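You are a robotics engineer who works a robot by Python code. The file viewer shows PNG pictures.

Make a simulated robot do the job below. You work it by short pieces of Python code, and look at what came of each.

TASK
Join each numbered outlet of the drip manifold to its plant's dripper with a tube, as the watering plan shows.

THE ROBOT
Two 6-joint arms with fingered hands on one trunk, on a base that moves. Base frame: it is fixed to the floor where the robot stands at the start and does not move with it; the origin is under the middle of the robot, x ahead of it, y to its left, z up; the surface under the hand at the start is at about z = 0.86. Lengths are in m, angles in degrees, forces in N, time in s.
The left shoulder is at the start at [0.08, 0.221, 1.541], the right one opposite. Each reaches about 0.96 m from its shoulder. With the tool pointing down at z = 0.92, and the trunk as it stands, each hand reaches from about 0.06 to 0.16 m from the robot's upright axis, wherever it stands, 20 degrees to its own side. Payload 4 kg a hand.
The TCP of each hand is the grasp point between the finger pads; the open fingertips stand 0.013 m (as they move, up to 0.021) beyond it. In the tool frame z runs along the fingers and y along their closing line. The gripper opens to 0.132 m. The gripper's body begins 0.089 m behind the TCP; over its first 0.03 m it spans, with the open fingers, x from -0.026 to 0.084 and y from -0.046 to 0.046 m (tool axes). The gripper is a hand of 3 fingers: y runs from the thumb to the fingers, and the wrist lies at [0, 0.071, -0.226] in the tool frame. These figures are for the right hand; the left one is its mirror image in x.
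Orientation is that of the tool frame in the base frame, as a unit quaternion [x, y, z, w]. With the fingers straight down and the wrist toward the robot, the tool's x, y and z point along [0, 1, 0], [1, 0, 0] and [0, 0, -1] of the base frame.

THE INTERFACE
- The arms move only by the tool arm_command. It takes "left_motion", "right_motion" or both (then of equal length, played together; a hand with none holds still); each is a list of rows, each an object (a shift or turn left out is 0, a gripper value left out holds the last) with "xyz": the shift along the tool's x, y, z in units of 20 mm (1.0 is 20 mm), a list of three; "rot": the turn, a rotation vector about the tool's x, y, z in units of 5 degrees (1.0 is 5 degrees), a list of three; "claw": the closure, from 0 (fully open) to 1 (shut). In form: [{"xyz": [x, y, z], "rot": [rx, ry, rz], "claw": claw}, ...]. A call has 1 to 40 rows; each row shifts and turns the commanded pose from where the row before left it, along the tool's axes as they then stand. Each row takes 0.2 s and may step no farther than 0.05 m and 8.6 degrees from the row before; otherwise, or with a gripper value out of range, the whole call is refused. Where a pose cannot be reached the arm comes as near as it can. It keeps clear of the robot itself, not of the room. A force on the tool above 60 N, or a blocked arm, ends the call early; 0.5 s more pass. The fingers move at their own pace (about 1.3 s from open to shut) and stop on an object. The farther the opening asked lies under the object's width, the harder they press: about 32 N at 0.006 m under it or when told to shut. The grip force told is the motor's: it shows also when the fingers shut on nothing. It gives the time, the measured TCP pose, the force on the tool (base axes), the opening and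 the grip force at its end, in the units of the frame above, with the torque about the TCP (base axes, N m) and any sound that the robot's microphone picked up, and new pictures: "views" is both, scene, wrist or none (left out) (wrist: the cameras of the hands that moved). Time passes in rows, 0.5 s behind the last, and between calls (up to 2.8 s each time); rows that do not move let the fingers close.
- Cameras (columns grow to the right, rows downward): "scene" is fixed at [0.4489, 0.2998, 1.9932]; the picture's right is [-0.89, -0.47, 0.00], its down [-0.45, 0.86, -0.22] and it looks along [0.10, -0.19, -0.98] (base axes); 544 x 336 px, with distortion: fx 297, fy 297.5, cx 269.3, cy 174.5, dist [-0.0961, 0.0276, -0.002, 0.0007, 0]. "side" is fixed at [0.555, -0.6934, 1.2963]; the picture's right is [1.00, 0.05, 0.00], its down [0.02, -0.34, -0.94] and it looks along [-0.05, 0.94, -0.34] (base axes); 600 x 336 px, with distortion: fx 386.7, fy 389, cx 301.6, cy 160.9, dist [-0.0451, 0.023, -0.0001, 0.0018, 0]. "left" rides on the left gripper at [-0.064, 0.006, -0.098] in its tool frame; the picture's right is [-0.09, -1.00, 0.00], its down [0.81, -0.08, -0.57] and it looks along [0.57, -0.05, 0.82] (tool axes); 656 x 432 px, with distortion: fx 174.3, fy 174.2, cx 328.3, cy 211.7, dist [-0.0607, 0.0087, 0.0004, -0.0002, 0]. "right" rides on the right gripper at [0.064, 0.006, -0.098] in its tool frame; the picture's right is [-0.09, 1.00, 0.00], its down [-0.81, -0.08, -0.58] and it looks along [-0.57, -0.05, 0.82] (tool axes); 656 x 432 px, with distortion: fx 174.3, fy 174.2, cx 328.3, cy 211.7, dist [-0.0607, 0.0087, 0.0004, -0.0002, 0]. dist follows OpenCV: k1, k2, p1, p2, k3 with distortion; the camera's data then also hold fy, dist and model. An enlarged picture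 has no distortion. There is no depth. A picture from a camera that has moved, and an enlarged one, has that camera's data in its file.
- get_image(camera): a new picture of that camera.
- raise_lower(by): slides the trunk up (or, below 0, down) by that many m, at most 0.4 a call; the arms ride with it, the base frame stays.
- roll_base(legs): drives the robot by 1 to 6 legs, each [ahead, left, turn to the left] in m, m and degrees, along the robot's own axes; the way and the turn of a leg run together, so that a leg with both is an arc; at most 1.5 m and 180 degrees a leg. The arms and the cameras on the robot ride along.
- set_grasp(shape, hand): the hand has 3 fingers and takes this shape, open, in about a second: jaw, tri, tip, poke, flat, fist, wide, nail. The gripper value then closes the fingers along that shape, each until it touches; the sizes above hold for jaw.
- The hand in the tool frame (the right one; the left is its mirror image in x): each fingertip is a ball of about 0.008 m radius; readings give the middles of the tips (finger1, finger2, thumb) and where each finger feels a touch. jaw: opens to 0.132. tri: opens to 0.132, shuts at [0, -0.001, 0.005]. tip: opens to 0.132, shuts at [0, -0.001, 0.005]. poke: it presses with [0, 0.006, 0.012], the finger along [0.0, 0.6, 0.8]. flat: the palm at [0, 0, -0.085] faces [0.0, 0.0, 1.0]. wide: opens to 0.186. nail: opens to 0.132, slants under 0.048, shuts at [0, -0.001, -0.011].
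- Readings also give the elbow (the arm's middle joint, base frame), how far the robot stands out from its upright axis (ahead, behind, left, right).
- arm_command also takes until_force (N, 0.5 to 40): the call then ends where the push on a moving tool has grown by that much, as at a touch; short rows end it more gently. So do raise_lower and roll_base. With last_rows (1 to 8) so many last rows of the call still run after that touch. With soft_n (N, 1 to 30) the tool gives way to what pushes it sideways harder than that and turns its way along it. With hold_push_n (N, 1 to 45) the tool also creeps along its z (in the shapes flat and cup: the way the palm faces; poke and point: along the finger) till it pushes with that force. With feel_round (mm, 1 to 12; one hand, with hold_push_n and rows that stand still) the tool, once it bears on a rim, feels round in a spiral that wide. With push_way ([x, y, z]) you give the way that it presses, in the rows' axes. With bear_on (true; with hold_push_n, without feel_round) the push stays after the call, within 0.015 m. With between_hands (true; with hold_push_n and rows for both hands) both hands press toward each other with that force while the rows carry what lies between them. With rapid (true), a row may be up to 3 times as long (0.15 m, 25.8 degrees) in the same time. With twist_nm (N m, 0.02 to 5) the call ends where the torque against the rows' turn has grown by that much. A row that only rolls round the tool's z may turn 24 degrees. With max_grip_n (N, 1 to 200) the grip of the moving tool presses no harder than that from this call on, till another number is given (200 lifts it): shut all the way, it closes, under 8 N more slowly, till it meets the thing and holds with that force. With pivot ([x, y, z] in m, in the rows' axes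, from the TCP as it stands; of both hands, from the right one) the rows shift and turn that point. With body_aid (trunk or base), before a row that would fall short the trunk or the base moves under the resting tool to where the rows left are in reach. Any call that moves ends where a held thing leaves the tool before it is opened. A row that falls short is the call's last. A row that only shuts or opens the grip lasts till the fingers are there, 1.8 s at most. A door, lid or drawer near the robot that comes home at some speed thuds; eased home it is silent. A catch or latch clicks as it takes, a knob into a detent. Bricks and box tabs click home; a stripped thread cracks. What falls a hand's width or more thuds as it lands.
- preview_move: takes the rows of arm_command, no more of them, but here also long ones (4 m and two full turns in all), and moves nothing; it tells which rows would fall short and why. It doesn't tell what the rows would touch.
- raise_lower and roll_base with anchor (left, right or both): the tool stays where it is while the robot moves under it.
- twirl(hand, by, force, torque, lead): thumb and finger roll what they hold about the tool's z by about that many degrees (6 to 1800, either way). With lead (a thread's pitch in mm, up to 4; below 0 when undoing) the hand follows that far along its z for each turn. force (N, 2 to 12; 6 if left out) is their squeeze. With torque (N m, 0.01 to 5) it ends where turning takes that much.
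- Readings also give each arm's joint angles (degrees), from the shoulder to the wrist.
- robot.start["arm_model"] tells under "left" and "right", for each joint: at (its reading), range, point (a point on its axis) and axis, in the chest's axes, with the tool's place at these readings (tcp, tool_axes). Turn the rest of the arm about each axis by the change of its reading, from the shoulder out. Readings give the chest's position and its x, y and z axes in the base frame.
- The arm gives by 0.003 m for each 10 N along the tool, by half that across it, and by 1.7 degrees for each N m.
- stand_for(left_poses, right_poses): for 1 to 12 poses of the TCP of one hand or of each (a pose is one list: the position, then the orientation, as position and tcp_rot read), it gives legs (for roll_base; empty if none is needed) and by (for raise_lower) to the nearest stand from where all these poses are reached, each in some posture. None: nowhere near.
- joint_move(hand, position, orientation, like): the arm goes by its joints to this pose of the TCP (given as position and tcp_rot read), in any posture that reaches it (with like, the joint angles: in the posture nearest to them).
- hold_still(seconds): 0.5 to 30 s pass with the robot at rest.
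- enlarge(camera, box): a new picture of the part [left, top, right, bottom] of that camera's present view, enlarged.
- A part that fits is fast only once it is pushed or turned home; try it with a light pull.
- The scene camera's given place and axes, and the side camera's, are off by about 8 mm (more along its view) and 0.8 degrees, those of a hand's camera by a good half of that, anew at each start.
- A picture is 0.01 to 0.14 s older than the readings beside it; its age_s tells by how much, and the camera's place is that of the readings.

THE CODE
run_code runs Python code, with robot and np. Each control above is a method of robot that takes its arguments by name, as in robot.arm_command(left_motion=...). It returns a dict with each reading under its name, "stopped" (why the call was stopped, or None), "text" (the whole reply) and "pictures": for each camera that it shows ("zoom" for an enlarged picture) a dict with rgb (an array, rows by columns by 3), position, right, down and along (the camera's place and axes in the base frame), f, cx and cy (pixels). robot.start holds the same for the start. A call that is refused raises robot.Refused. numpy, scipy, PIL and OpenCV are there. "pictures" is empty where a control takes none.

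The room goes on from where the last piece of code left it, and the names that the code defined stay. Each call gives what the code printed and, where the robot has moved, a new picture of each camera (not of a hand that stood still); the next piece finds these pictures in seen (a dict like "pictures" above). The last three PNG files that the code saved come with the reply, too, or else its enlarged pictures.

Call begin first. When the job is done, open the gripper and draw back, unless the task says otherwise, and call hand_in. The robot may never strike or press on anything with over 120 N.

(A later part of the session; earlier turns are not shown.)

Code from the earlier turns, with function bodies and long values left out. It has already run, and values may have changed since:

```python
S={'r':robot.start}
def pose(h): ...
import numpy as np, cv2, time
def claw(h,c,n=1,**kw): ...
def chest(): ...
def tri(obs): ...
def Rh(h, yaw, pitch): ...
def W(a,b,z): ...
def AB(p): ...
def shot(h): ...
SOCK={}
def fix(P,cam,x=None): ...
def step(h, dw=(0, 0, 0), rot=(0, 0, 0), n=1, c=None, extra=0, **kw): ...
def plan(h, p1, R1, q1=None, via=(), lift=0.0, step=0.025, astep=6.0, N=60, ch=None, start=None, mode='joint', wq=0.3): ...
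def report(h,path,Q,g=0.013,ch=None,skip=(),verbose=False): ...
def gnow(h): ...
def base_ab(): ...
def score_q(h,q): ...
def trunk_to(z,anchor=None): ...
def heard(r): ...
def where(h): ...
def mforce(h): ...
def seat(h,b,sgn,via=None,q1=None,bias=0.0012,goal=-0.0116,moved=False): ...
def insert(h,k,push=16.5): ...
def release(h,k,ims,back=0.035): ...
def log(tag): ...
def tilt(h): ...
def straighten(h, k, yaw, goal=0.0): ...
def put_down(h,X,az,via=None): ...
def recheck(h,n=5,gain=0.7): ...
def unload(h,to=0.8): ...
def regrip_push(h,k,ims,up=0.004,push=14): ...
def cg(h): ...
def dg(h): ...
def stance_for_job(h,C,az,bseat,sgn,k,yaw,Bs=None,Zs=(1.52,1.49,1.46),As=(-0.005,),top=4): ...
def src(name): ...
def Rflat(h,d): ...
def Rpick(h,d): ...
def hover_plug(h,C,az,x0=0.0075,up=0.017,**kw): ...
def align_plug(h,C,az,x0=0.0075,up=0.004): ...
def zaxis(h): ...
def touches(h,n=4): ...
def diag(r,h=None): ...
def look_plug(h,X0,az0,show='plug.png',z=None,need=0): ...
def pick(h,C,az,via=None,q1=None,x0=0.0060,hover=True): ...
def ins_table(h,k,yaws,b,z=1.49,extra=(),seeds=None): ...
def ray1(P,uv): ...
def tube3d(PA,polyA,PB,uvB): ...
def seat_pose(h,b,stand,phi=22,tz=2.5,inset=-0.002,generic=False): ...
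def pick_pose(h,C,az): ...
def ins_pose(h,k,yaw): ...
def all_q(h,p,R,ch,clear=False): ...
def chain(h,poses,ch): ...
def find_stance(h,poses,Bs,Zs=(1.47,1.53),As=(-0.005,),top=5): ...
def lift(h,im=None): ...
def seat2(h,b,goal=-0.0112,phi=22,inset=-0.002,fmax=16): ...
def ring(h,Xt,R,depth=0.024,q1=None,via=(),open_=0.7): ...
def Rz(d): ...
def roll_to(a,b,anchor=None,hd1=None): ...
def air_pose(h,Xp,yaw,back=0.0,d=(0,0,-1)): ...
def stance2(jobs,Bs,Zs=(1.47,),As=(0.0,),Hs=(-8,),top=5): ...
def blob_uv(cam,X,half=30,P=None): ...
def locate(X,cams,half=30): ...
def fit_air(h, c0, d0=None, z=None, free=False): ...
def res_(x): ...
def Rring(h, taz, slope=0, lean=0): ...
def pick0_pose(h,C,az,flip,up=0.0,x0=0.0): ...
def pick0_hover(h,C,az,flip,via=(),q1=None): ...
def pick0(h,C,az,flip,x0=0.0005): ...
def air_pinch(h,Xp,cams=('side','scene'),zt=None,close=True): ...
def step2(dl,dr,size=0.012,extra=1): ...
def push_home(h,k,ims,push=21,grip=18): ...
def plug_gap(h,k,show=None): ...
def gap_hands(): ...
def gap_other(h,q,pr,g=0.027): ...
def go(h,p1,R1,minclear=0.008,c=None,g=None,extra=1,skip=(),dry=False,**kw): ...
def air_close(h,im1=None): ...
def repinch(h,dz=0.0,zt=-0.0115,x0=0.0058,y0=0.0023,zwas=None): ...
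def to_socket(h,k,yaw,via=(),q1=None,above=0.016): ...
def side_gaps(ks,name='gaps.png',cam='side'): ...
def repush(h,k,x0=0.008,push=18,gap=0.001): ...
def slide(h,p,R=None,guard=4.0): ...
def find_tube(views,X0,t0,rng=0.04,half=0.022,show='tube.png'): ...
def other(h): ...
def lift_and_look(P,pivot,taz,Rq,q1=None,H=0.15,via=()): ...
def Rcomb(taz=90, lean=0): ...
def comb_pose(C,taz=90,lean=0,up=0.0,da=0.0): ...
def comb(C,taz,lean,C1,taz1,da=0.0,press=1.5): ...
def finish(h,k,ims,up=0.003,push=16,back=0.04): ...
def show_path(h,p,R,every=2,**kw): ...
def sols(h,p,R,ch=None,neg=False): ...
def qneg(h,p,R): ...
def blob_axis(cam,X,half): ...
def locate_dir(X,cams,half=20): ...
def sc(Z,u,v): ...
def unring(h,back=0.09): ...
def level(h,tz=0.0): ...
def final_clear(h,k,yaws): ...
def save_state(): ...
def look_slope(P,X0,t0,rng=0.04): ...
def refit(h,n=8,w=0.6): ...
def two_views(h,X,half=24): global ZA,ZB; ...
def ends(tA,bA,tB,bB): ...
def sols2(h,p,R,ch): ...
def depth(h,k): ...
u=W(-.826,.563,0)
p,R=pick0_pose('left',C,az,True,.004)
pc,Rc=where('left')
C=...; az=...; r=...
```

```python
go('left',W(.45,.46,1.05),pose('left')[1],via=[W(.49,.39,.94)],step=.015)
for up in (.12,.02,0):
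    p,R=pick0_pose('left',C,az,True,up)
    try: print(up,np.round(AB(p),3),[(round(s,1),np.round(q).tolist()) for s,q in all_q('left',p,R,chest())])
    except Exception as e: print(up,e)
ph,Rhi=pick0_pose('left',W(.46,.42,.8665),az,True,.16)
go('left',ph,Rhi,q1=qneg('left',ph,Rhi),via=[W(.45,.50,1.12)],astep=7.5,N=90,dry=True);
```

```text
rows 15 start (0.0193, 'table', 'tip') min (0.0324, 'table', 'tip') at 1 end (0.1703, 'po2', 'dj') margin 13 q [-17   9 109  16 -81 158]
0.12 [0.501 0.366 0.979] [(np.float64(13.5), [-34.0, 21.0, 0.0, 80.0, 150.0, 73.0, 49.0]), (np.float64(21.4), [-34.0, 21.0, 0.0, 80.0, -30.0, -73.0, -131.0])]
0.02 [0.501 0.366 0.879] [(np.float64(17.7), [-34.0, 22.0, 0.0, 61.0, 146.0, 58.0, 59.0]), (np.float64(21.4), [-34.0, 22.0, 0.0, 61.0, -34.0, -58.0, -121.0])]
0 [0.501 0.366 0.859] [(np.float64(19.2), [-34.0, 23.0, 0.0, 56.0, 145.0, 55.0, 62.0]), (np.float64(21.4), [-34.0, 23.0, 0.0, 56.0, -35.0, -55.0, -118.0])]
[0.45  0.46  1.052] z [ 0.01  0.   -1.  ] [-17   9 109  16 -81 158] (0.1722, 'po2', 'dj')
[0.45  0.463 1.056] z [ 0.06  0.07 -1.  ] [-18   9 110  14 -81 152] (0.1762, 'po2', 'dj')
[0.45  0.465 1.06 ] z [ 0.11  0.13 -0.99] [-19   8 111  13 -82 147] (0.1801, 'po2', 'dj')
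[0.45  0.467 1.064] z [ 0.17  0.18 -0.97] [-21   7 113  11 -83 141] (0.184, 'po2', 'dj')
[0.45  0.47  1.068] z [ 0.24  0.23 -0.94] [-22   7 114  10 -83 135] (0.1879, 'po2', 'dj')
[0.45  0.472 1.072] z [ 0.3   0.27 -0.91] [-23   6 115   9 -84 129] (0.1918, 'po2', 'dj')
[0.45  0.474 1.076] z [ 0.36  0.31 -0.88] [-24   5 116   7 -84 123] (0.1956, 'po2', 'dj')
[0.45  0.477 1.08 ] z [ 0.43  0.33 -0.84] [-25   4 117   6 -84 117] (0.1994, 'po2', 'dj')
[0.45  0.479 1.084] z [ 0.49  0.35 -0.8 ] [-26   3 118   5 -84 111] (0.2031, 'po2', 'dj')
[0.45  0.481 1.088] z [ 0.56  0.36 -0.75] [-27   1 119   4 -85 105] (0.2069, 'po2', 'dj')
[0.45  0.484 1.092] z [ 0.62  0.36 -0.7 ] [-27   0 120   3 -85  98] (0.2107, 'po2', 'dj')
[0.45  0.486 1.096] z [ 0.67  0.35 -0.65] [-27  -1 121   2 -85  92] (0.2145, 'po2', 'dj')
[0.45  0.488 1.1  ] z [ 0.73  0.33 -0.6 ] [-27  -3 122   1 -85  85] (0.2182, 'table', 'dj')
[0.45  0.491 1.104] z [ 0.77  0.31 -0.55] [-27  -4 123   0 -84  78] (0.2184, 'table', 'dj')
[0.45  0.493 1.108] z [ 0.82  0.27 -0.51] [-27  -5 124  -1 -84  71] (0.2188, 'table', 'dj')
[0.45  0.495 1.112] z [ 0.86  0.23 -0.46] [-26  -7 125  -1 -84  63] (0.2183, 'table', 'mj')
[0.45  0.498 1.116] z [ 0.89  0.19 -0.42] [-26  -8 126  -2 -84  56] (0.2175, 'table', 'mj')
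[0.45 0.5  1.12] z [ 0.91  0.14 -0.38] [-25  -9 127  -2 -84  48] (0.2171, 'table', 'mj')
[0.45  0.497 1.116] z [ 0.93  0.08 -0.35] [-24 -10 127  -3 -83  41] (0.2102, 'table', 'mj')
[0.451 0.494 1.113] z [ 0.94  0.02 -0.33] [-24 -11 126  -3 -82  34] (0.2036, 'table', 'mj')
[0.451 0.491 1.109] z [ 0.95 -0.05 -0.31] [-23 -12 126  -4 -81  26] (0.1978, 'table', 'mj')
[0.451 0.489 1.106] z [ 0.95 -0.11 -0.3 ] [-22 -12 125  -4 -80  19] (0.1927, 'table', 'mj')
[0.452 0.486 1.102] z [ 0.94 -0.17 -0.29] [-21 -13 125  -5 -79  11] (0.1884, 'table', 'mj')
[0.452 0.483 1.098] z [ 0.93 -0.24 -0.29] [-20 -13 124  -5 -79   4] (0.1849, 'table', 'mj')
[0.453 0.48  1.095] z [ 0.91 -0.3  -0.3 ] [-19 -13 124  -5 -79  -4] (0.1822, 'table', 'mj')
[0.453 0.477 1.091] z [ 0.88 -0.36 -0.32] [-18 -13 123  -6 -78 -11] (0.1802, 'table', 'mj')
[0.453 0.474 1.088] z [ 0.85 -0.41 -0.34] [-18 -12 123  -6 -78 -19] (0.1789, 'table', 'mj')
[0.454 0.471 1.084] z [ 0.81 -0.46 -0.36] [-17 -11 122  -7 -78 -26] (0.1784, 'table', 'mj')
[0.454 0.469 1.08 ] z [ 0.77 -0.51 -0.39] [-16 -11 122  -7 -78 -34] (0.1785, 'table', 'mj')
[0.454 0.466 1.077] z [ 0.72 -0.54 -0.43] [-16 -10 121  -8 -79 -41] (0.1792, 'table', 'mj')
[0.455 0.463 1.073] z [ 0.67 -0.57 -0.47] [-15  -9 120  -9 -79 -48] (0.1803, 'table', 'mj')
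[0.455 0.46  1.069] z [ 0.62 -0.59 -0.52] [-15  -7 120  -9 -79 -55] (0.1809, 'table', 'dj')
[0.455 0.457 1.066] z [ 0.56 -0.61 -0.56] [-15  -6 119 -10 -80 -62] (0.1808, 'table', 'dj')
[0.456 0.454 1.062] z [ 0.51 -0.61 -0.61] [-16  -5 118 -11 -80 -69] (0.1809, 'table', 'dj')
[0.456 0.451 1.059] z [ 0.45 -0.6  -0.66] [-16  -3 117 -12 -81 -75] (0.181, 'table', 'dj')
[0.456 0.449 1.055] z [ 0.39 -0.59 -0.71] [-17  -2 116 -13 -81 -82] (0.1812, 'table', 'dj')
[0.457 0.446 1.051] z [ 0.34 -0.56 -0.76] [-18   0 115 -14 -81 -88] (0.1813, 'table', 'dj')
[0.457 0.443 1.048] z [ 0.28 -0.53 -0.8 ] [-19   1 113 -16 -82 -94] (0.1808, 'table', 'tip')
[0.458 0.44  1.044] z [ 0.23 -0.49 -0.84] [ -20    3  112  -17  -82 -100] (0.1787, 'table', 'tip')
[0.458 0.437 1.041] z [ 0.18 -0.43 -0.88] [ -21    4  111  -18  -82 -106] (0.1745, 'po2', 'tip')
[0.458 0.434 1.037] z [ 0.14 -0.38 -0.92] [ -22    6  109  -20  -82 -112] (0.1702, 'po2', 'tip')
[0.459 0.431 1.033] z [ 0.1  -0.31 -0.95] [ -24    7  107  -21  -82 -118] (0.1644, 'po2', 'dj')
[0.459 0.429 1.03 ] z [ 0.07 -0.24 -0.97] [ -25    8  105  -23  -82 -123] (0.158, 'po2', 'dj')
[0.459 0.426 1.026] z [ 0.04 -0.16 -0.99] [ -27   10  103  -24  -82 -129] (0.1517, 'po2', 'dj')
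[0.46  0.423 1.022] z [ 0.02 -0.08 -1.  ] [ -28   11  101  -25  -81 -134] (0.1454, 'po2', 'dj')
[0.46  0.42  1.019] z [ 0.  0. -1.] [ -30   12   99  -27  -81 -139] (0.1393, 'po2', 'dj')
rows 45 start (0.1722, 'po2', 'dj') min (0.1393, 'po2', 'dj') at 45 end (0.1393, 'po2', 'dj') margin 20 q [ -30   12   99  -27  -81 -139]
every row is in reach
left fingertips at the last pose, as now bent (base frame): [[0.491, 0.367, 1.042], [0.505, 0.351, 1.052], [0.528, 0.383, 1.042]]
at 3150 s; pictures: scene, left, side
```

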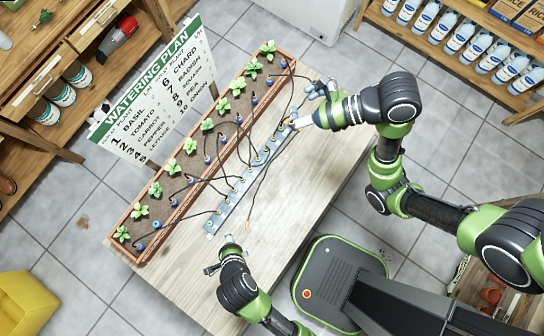

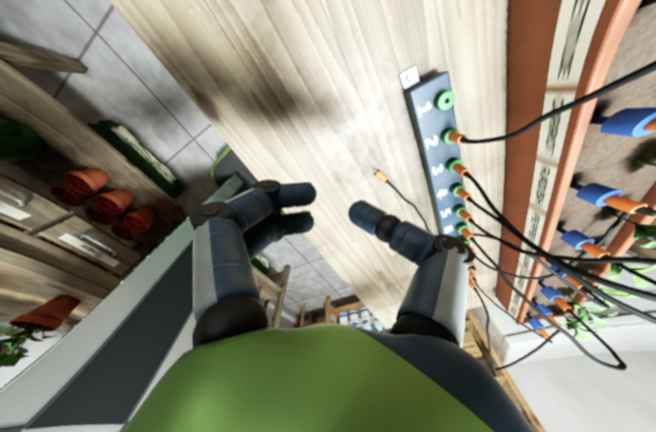

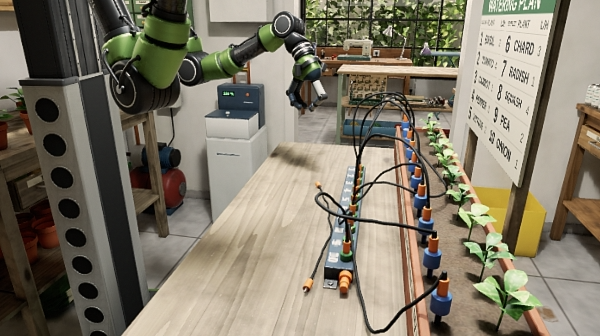

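```python
go('left',ph,Rhi,q1=qneg('left',ph,Rhi),via=[W(.45,.50,1.12)],astep=7.5,N=90)
C,az,q=pick0_hover('left',C,az,True)
print(np.degrees(az)+7.95,S['r']['left_joint angles'])
```

```text
rows 45 start (0.1722, 'po2', 'dj') min (0.1393, 'po2', 'dj') at 45 end (0.1393, 'po2', 'dj') margin 20 q [ -30   12   99  -27  -81 -139]
rows 7 start (0.1387, 'po2', 'dj') min (0.0198, 'table', 'tip') at 7 end (0.0198, 'table', 'tip') margin 36 q [ -34   21   62  -34  -59 -121]
  plug [0.5022 0.3665 0.8665] az 104.1 q 60
112.03002721696565 [-33.8, 21.3, 0.0, 62.5, -33.7, -58.7, -120.7]
at 3162 s; pictures: scene, left, side, plug.png
```

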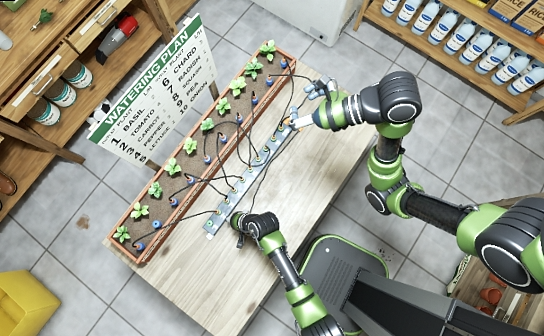

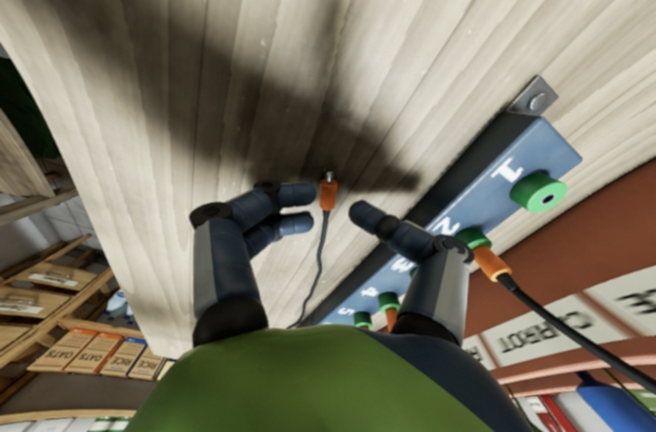

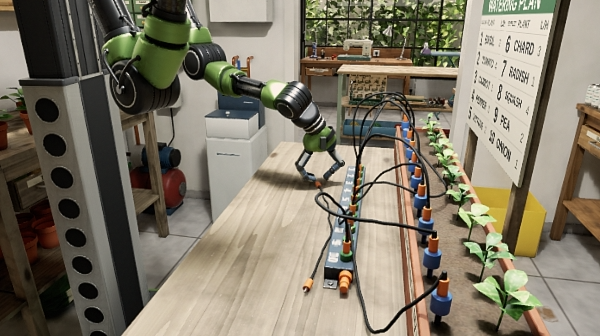

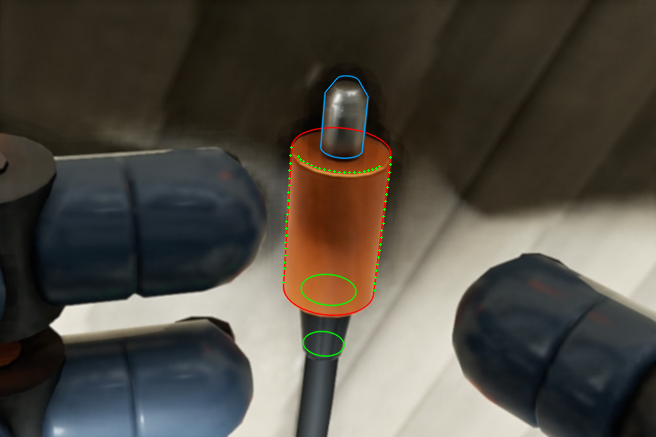

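```python
C,az=pick0('left',C,az,True,x0=0.0003)
step('left',W(-.01,.01,.03),n=5)
print(touches('left',2), AB(pose('left')[0]))
```

```text
plug [0.5021 0.3665 0.8665] az 104.1 q 59 corr [ -2.1  -1.2 -16.5] [ 0.3  0.3 -0.1]
  plug [0.5002 0.3653 0.8665] az 104.0 q 60 corr [-0.9  0.7  0.4] [-0.1 -0.  -0.1]
  touches [[-10.9, 5.2, -8.9], [11.0, 5.6, -9.6], [-0.2, -7.1, -9.8]] gap 0.009
[[-11.4   5.4  -9.4]
 [ 10.4   5.8 -10. ]
 [  0.4  -7.4 -10.2]] [0.4908 0.3744 0.8929]
at 3172 s; pictures: scene, left, side, plug.png, pinch.png
```

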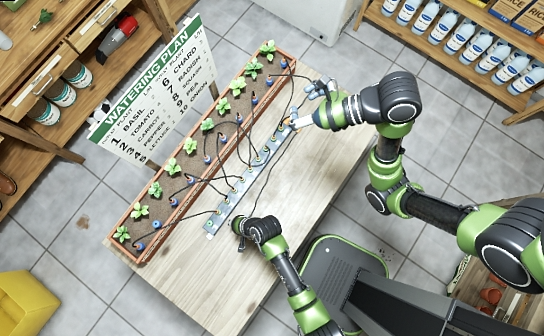

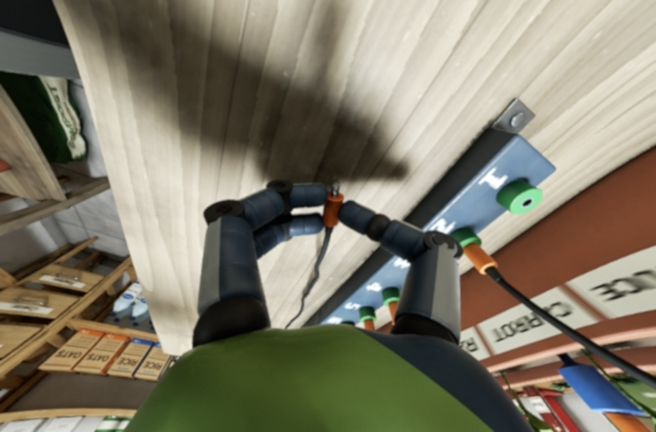

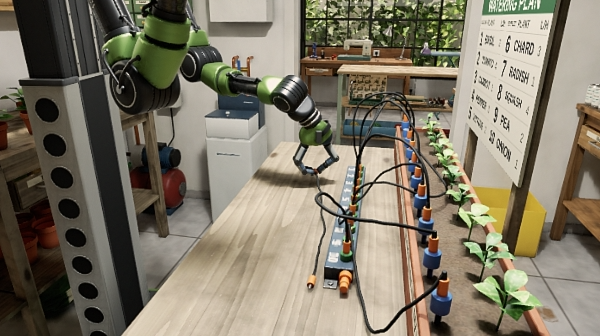

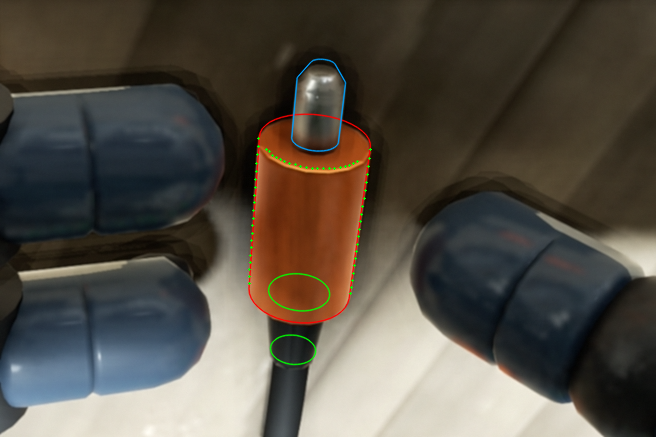

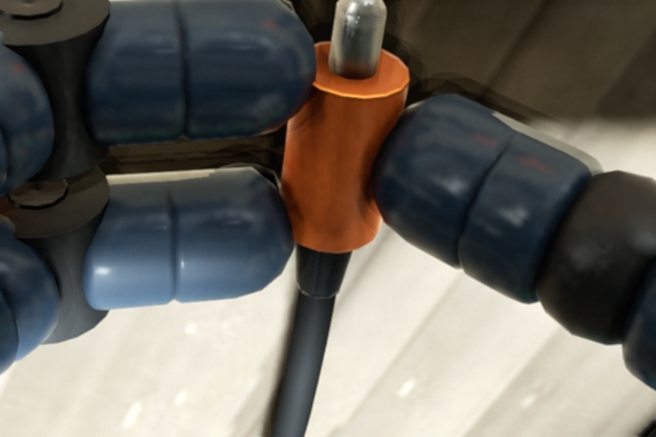

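```python
go('left',W(.43,.435,.94),pose('left')[1],step=.012)
roll_to(-.09,.475,hd1=0)
trunk_to(1.54)
go('left',W(.41,.585,1.015),pose('left')[1],step=.012,extra=3)
print(touches('left',2),AB(pose('right')[0]))
X0=W(.44,.475,.945)
Xt,t,ts=look_slope('left',X0,W(.2,-.75,0)-np.array([0,0,.6]))
print(AB(Xt),AB(t))
```

```text
rows 9 start (0.0339, 'table', 'tip') min (0.0393, 'table', 'tip') at 1 end (0.081, 'table', 'tip') margin 38 q [ -30    5   95  -28  -71 -134]
base [-0.092  0.48 ] 0.1 None
rows 5 start (0.1038, 'table', 'tip') min (0.1151, 'table', 'tip') at 1 end (0.1559, 'table', 'tip') margin 33 q [ -29    6  103  -26  -78 -139]
[[-10.5   5.1  -8.9]
 [ 10.1   6.  -10.3]
 [  0.   -7.  -10. ]] [0.5107 0.2027 1.3641]
  tube at [0.446 0.462 0.963] dir [ 0.22 -0.82 -0.53] scores [0.67 0.96 0.61] off mm [  6. -13.  18.]
[0.446  0.4621 0.9632] [ 0.2185 -0.8195 -0.5298]
at 3180 s; pictures: scene, right, left, side, tube.png
```

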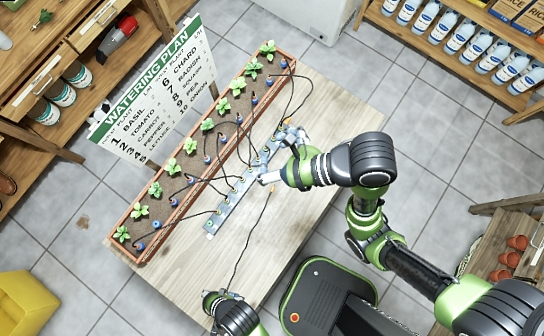

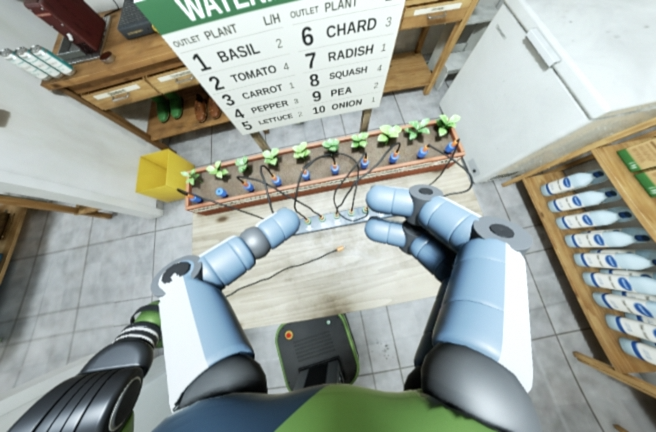

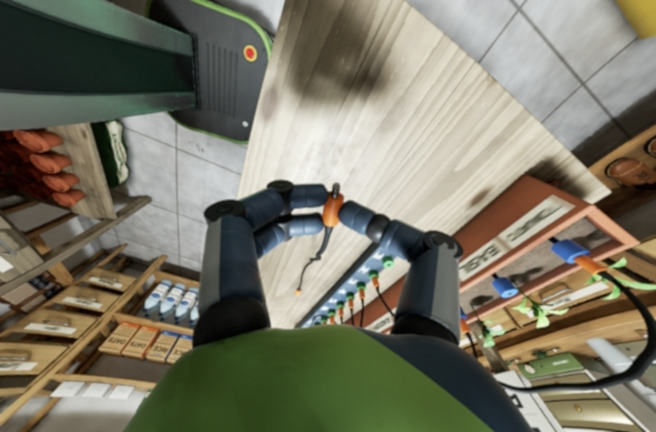

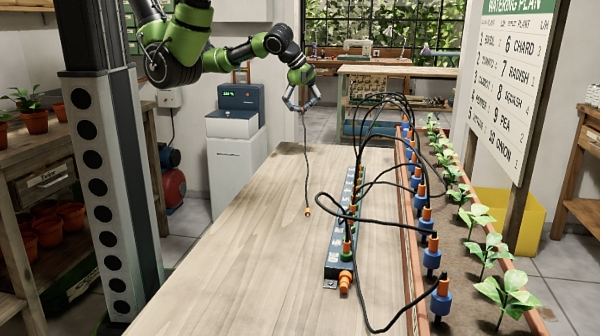

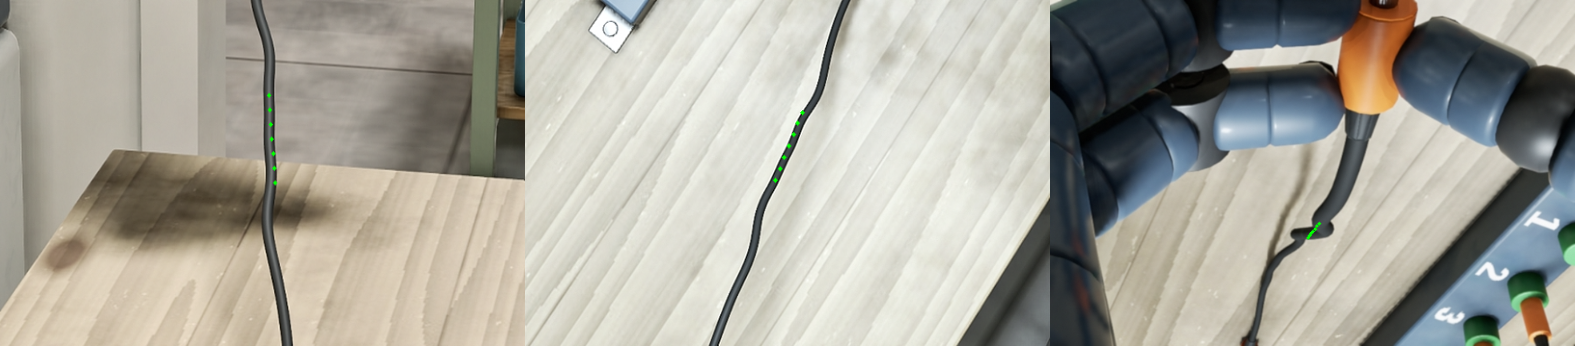

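```python
Rq=Rring('right',-68,33,15)
claw('right',.7,n=2,max_grip_n=5)
p=Xt-Rq[:,2]*.05
go('right',p,Rq,q1=qneg('right',p,Rq),via=[W(.44,.36,1.20)])
print(touches('left',2))
```

```text
rows 20 start (0.2757, 'table', 'elbow') min (0.1244, 'table', 'dj') at 20 end (0.1244, 'table', 'dj') margin 6 q [  5  -6 104  45 -53 166]
[[-10.8   5.4  -8.8]
 [ 10.    6.4  -9.6]
 [  0.4  -7.4 -10.3]]
at 3186 s; pictures: scene, right, side
```

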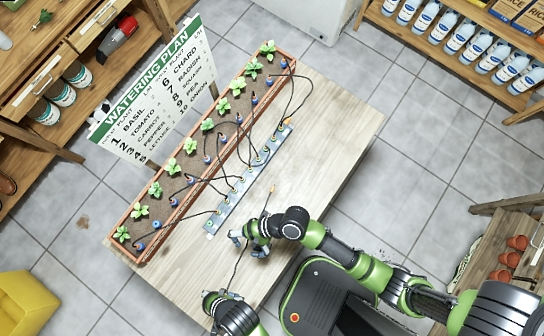

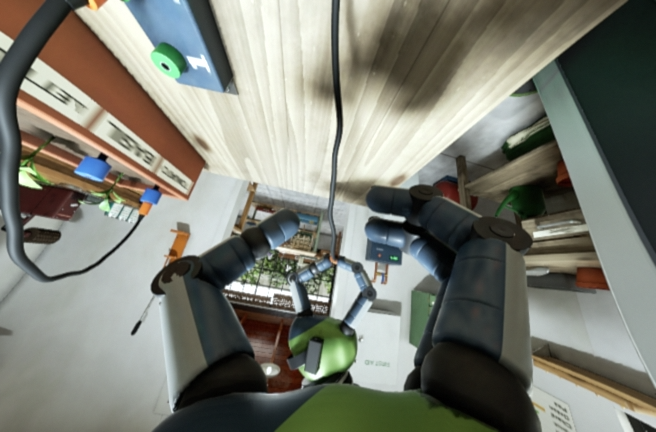

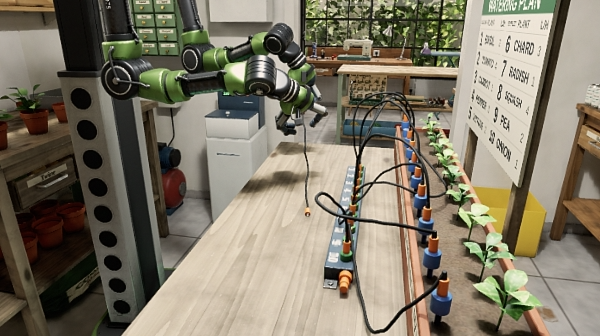

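```python
go('right',Xt+Rq[:,2]*.03,Rq,minclear=.003,step=.012)
claw('right',1.0,n=5,max_grip_n=5)
print(S['r']['right_finger_gap'],touches('right',2))
go('right',W(.455,.437,1.02),Rring('right',-62,20,22),step=.012)
print(touches('left',2))
```

```text
rows 7 start (0.1234, 'table', 'dj') min (0.0595, 'table', 'dj') at 7 end (0.0595, 'table', 'dj') margin 7 q [ -2  -4  91  47 -41 162]
0.0 None
rows 8 start (0.0667, 'table', 'dj') min (0.0768, 'table', 'dj') at 1 end (0.1436, 'table', 'dj') margin 10 q [  1  -7 109  38 -48 160]
[[-11.1   5.4 -10. ]
 [  9.6   6.1 -10. ]
 [ -0.4  -6.9 -10.2]]
at 3194 s; pictures: scene, right, side
```

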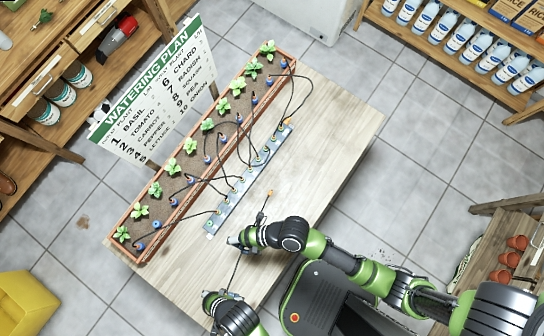

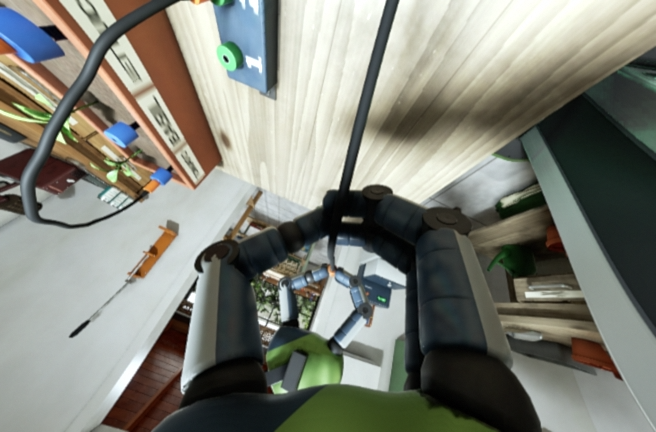

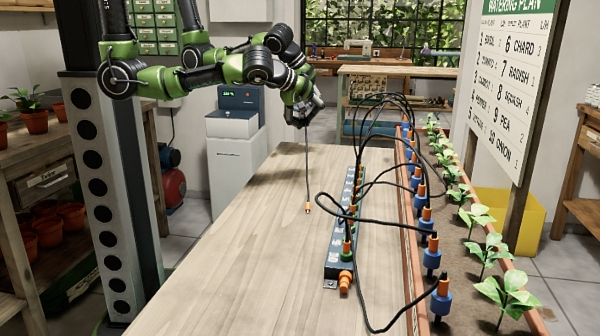

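```python
claw('left',.7,n=4); step('left',W(0,0,.03),n=4); step('left',W(0,.07,.04),n=6)
go('right',W(.46,.44,1.14),Rring('right',-56,5,32),step=.012)
go('right',W(.47,.44,1.27),Rring('right',-46,0,38),step=.012)
```

```text
rows 12 start (0.1433, 'table', 'dj') min (0.153, 'table', 'dj') at 1 end (0.2419, 'po2', 'tip') margin 12 q [ -3  -8 127  30 -53 158]
rows 12 start (0.2404, 'po2', 'tip') min (0.2483, 'po2', 'dj') at 1 end (0.286, 'table', 'elbow') margin 10 q [  1   4 137  39 -70 156]
at 3206 s; pictures: scene, right, left, side
```

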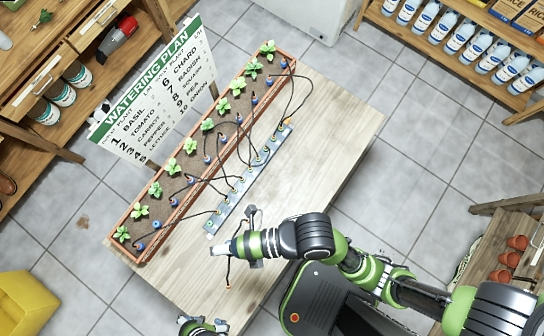

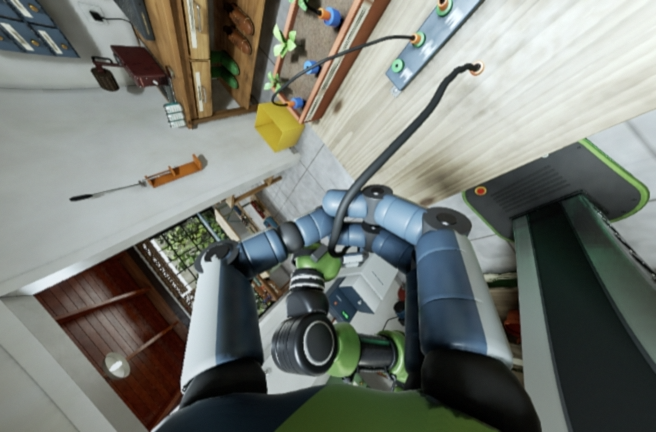

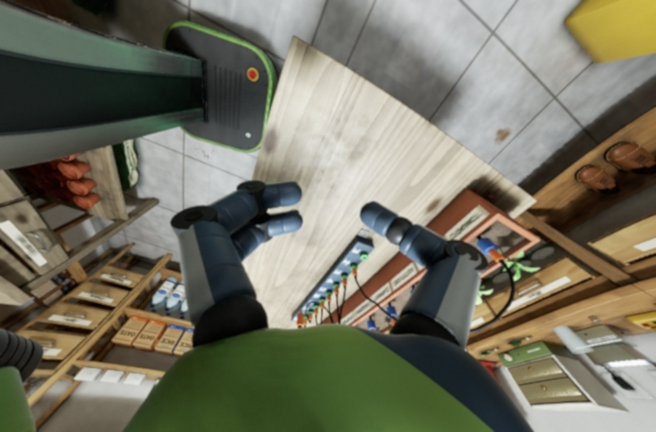

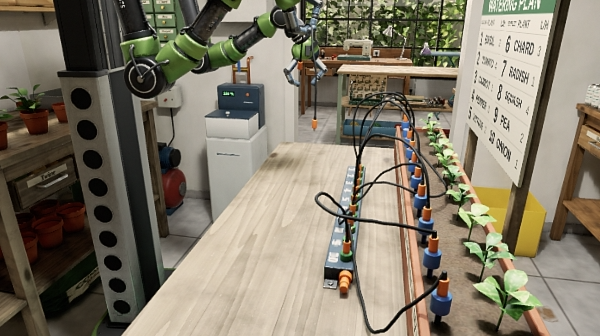

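```python
pp_=W(.50,.79,1.15); Rp=Rh('left',-5,40)
go('left',pp_,Rp,q1=qneg('left',pp_,Rp),via=[W(.43,.76,1.13)],astep=7.5,N=90)
Pr=fix(shot('right'),'right'); Ps=fix(shot('side'),'side')
X=np.array(tri([(Ps,(314,124)),(Pr,(478,69))])); X=locate(X,['side','right'],half=16); pr=pose('right')[0]; print(AB(X-pr))
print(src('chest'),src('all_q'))
```

```text
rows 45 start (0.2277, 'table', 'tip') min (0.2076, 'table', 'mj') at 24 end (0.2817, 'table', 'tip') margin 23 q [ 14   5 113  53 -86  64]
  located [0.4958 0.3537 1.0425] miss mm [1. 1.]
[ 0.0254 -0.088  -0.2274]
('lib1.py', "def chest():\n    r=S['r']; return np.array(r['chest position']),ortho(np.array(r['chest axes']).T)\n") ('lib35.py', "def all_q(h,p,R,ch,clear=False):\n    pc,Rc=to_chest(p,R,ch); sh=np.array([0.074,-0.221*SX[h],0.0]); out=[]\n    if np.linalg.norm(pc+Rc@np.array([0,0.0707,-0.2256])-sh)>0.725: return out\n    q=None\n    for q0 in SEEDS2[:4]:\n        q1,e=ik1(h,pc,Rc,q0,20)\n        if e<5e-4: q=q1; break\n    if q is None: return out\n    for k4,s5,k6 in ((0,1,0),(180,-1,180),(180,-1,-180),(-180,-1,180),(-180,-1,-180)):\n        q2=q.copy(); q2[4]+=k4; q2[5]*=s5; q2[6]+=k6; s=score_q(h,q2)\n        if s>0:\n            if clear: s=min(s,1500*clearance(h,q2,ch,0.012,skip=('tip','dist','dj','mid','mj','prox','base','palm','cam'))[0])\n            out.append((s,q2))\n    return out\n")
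at 3217 s; pictures: scene, left, side, loc.png
```

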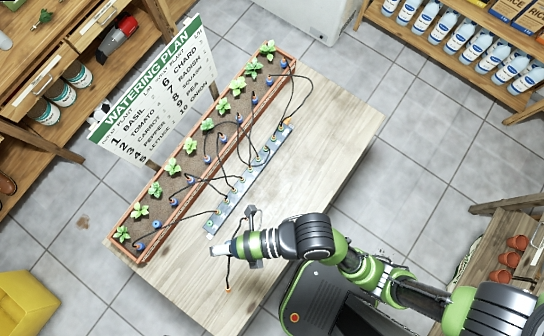

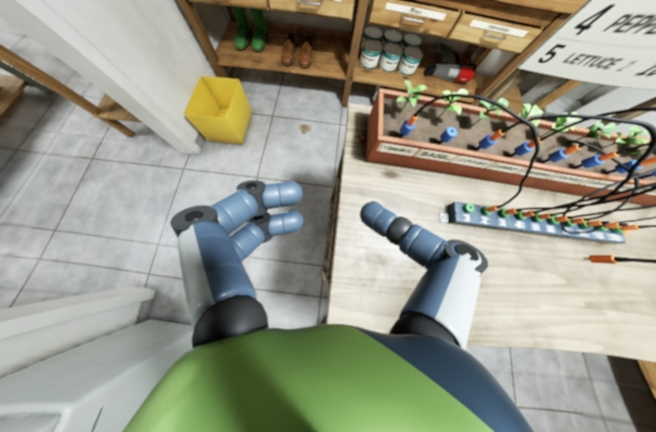

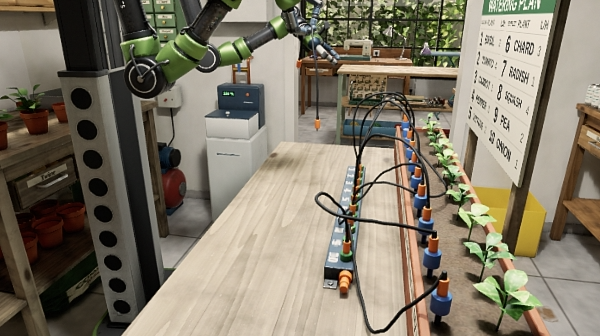

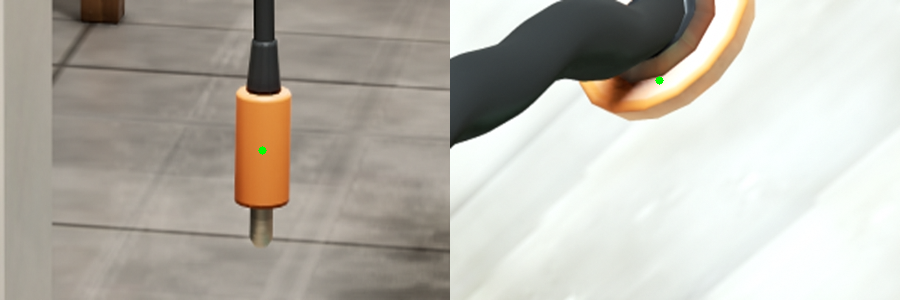

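```python
def ch_at(a,b,z):
    (a0,b0),hd=base_ab(); p,R=chest(); return (np.r_[(p+W(a-a0,b-b0,0))[:2],z],R)
def best(h,p,R,ch):
    c=[(s,q) for s,q in all_q(h,p,R,ch) if q[5]<0]
    if not c: return None
    s,q=max(c,key=lambda t:t[0]); return round(float(s),1),np.round(q).astype(int).tolist()
Rr=Rring('right',-38,0,38)
for (a,b) in ((-.07,.55),(-.04,.55)):
  for z in (1.54,1.48,1.45):
    ch=ch_at(a,b,z); print(a,b,z)
    print('   ring near hi',best('right',W(.55,.60,1.375),Rr,ch)); print('   ring hi',best('right',W(.704,.63,1.375),Rr,ch)); print('   ring lo',best('right',W(.704,.63,1.257),Rr,ch),best('right',W(.704,.63,1.21),Rr,ch))
    for yaw in (-26,):
        print('   left',yaw,best('left',*air_pose('left',SOCK['d2']+[0,0,.04],yaw),ch),best('left',*air_pose('left',SOCK['d2']+[0,0,-.008],yaw),ch))
```

```text
-0.07 0.55 1.54
   ring near hi (8.8, [-8, 28, 0, 124, 36, -79, 163])
   ring hi (20.9, [-6, 44, 0, 89, 41, -66, 151])
   ring lo (32.3, [-6, 35, 0, 85, 47, -55, 140]) (38.3, [-6, 32, 0, 81, 50, -51, 134])
   left -26 None None
-0.07 0.55 1.48
   ring near hi (3.8, [-8, 36, 0, 124, 36, -86, 168])
   ring hi (16.6, [-6, 50, 0, 90, 39, -70, 155])
   ring lo (25.9, [-6, 39, 0, 88, 43, -61, 146]) (30.8, [-6, 36, 0, 85, 46, -56, 141])
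   left -26 None None
-0.07 0.55 1.45
   ring near hi (1.5, [-8, 41, 0, 123, 35, -89, 170])
   ring hi (14.8, [-6, 54, 0, 89, 39, -72, 157])
   ring lo (23.2, [-6, 42, 0, 89, 42, -63, 149]) (27.6, [-6, 38, 0, 87, 44, -59, 144])
   left -26 (1.9, [-18, 46, 0, 18, 111, -53, -33]) None
-0.04 0.55 1.54
   ring near hi (6.7, [-9, 25, 0, 129, 35, -81, 165])
   ring hi (17.9, [-7, 41, 0, 97, 39, -68, 154])
   ring lo (29.0, [-7, 31, 0, 92, 44, -57, 143]) (34.8, [-7, 28, 0, 88, 48, -52, 137])
   left -26 None None
-0.04 0.55 1.48
   ring near hi (1.5, [-9, 34, 0, 129, 34, -88, 171])
   ring hi (13.6, [-7, 47, 0, 97, 38, -73, 158])
   ring lo (22.9, [-7, 36, 0, 95, 41, -63, 149]) (27.6, [-7, 32, 0, 93, 44, -58, 144])
   left -26 (8.8, [-18, 38, 0, 28, 110, -52, -31]) None
-0.04 0.55 1.45
   ring near hi None
   ring hi (11.8, [-7, 51, 0, 96, 37, -75, 160])
   ring lo (20.2, [-7, 38, 0, 96, 40, -66, 152]) (24.5, [-7, 34, 0, 94, 42, -61, 148])
   left -26 (19.1, [-18, 33, 0, 42, 103, -50, -19]) None
at 3217 s; pictures: none, as the robot has not moved
```

```python
for (a,b) in ((-.02,.54),(-.03,.54)):
  for z in (1.54,1.44,1.425):
    ch=ch_at(a,b,z); print(a,b,z)
    print('   ring near hi',best('right',W(.58,.60,1.37),Rr,ch)); print('   ring hi',best('right',W(.704,.63,1.37),Rr,ch)); print('   ring lo',best('right',W(.704,.63,1.257),Rr,ch),best('right',W(.704,.63,1.21),Rr,ch),best('right',W(.62,.47,1.17),Rr,ch))
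    for yaw in (-22,-28):
        print('   left',yaw,best('left',*air_pose('left',SOCK['d2']+[0,0,.04],yaw),ch),best('left',*air_pose('left',SOCK['d2']+[0,0,-.008],yaw),ch))
```

```text
-0.02 0.54 1.54
   ring near hi (7.4, [-10, 26, 0, 127, 34, -79, 165])
   ring hi (16.0, [-9, 39, 0, 100, 37, -68, 156])
   ring lo (26.5, [-9, 29, 0, 96, 42, -57, 145]) (32.1, [-9, 26, 0, 92, 45, -52, 140]) (29.9, [10, 8, 0, 110, 60, -66, 129])
   left -22 None None
   left -28 None None
-0.02 0.54 1.44
   ring near hi None
   ring hi (9.4, [-9, 50, 0, 100, 35, -77, 163])
   ring lo (17.1, [-9, 37, 0, 100, 38, -67, 155]) (21.1, [-9, 33, 0, 99, 39, -63, 151]) (21.5, [10, 16, 0, 118, 55, -75, 144])
   left -22 (29.0, [-19, 26, 0, 56, 98, -44, -11]) (18.3, [-19, 30, 0, 41, 109, -46, -26])
   left -28 (26.5, [-17, 28, 0, 53, 97, -52, -11]) (14.6, [-17, 33, 0, 36, 106, -54, -26])
-0.02 0.54 1.425
   ring near hi None
   ring hi (8.6, [-9, 52, 0, 99, 35, -78, 163])
   ring lo (15.9, [-9, 39, 0, 100, 37, -69, 156]) (19.8, [-9, 34, 0, 99, 39, -64, 152]) (20.6, [10, 18, 0, 119, 54, -76, 146])
   left -22 (31.5, [-19, 25, 0, 60, 95, -43, -7]) (22.2, [-19, 28, 0, 47, 105, -45, -21])
   left -28 (29.2, [-17, 27, 0, 57, 95, -52, -8]) (19.1, [-17, 31, 0, 42, 103, -53, -21])
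-0.03 0.54 1.54
   ring near hi (8.1, [-9, 27, 0, 125, 35, -78, 164])
   ring hi (17.0, [-8, 40, 0, 98, 38, -68, 155])
   ring lo (27.5, [-8, 30, 0, 94, 43, -57, 145]) (33.2, [-8, 27, 0, 90, 46, -52, 139]) (31.8, [10, 10, 0, 108, 60, -65, 129])
   left -22 None None
   left -28 None None
-0.03 0.54 1.44
   ring near hi (0.3, [-9, 41, 0, 124, 34, -90, 172])
   ring hi (10.3, [-8, 51, 0, 98, 36, -76, 162])
   ring lo (18.0, [-8, 38, 0, 98, 38, -66, 154]) (22.1, [-8, 34, 0, 96, 40, -62, 150]) (23.4, [10, 17, 0, 117, 55, -74, 143])
   left -22 (26.6, [-19, 28, 0, 53, 99, -44, -13]) (14.6, [-19, 33, 0, 36, 111, -47, -29])
   left -28 (23.9, [-17, 30, 0, 49, 98, -52, -13]) (9.7, [-17, 37, 0, 29, 108, -56, -30])
-0.03 0.54 1.425
   ring near hi None
   ring hi (9.5, [-8, 53, 0, 97, 36, -77, 162])
   ring lo (16.8, [-8, 40, 0, 98, 38, -68, 155]) (20.7, [-8, 35, 0, 97, 39, -63, 151]) (22.6, [10, 19, 0, 117, 54, -75, 145])
   left -22 (29.3, [-19, 27, 0, 57, 96, -44, -9]) (19.1, [-19, 31, 0, 42, 107, -46, -24])
   left -28 (26.8, [-16, 29, 0, 53, 96, -52, -9]) (15.5, [-17, 34, 0, 37, 104, -54, -24])
at 3217 s; pictures: none, as the robot has not moved
```

```python
go('right',W(.49,.46,1.29),Rring('right',-40,0,38),step=.012)
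roll_to(-.02,.54,hd1=0)
print(AB(pose('right')[0]),AB(pose('left')[0]))
go('right',W(.704,.63,1.37),Rr,via=[W(.60,.58,1.37)],step=.01,extra=6)
robot.hold_still(seconds=2)
pr=pose('right')[0]
X=locate(pr+W(.037,-.084,-.227),['side','right','left'],half=16); print(AB(X-pr),AB(X-SOCK['d2']))
```

```text
rows 3 start (0.2867, 'table', 'elbow') min (0.2727, 'table', 'elbow') at 3 end (0.2727, 'table', 'elbow') margin 12 q [  1  11 132  44 -74 154]
base [-0.019  0.533] -0.2 None
[0.5592 0.5175 1.2898] [0.5715 0.8481 1.1507]
rows 30 start (0.2458, 'table', 'elbow') min (0.1731, 'sign', 'cam') at 30 end (0.1731, 'sign', 'cam') margin 10 q [ -9  39 101  37 -69 156]
  located [0.7555 0.549  1.1392] miss mm [0.6 1.1 0.7]
[ 0.0509 -0.0818 -0.2308] [0.0145 0.0024 0.1487]
at 3232 s; pictures: scene, right, left, side, loc.png
```

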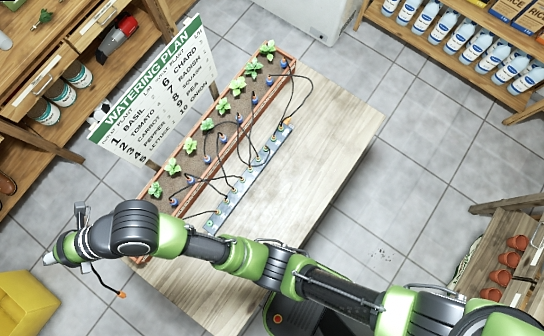

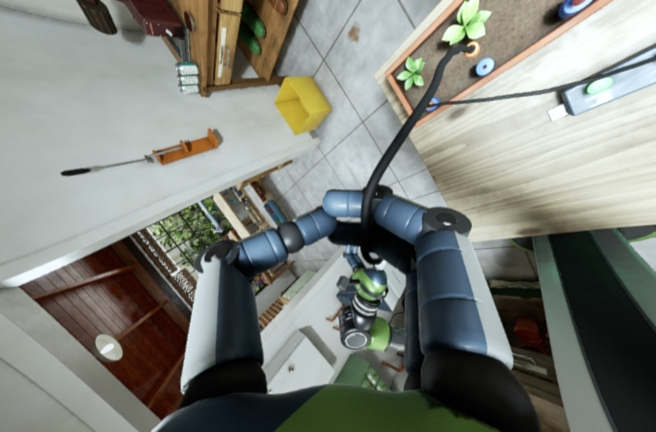

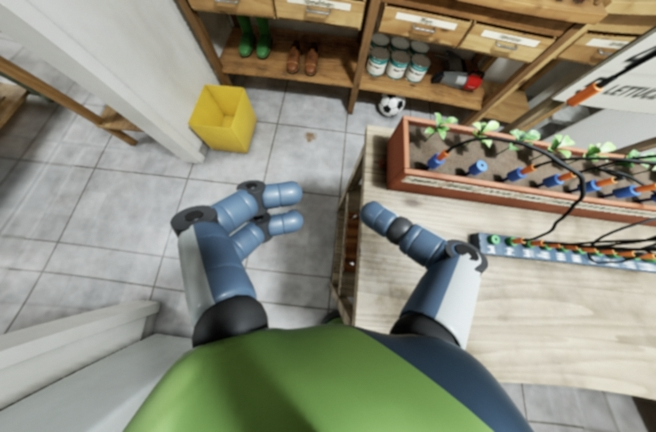

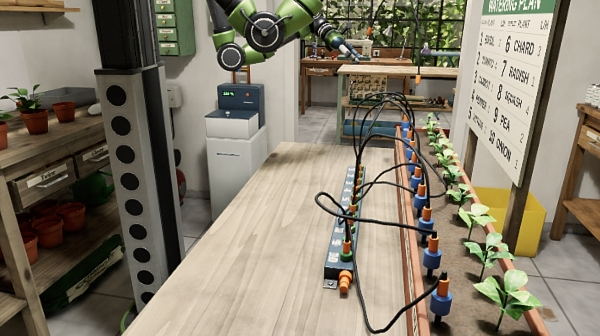

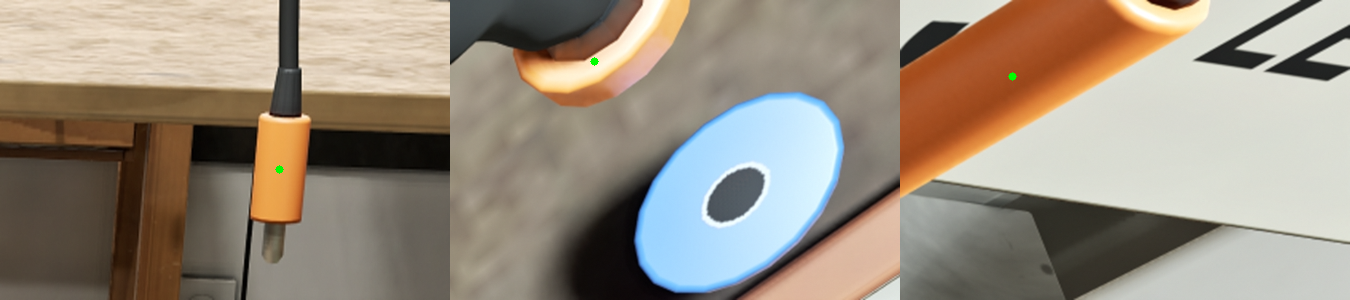

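```python
step('right',W(-.016,-.002,0),n=5,extra=3)
trunk_to(1.48); trunk_to(1.43)
robot.hold_still(seconds=2)
pr=pose('right')[0]; print(AB(pr),AB(pose('left')[0]))
X=locate(pr+W(.051,-.082,-.231),['side','right','left'],half=14); print(AB(X-pr),AB(X-SOCK['d2']))
```

```text
[0.6875 0.6293 1.2637] [0.5721 0.8499 1.0429]
  located [0.7381 0.5448 1.0278] miss mm [7.8 5.3 4. ]
[ 0.0506 -0.0845 -0.2359] [-0.0029 -0.0017  0.0373]
at 3239 s; pictures: scene, right, left, side, loc.png
```

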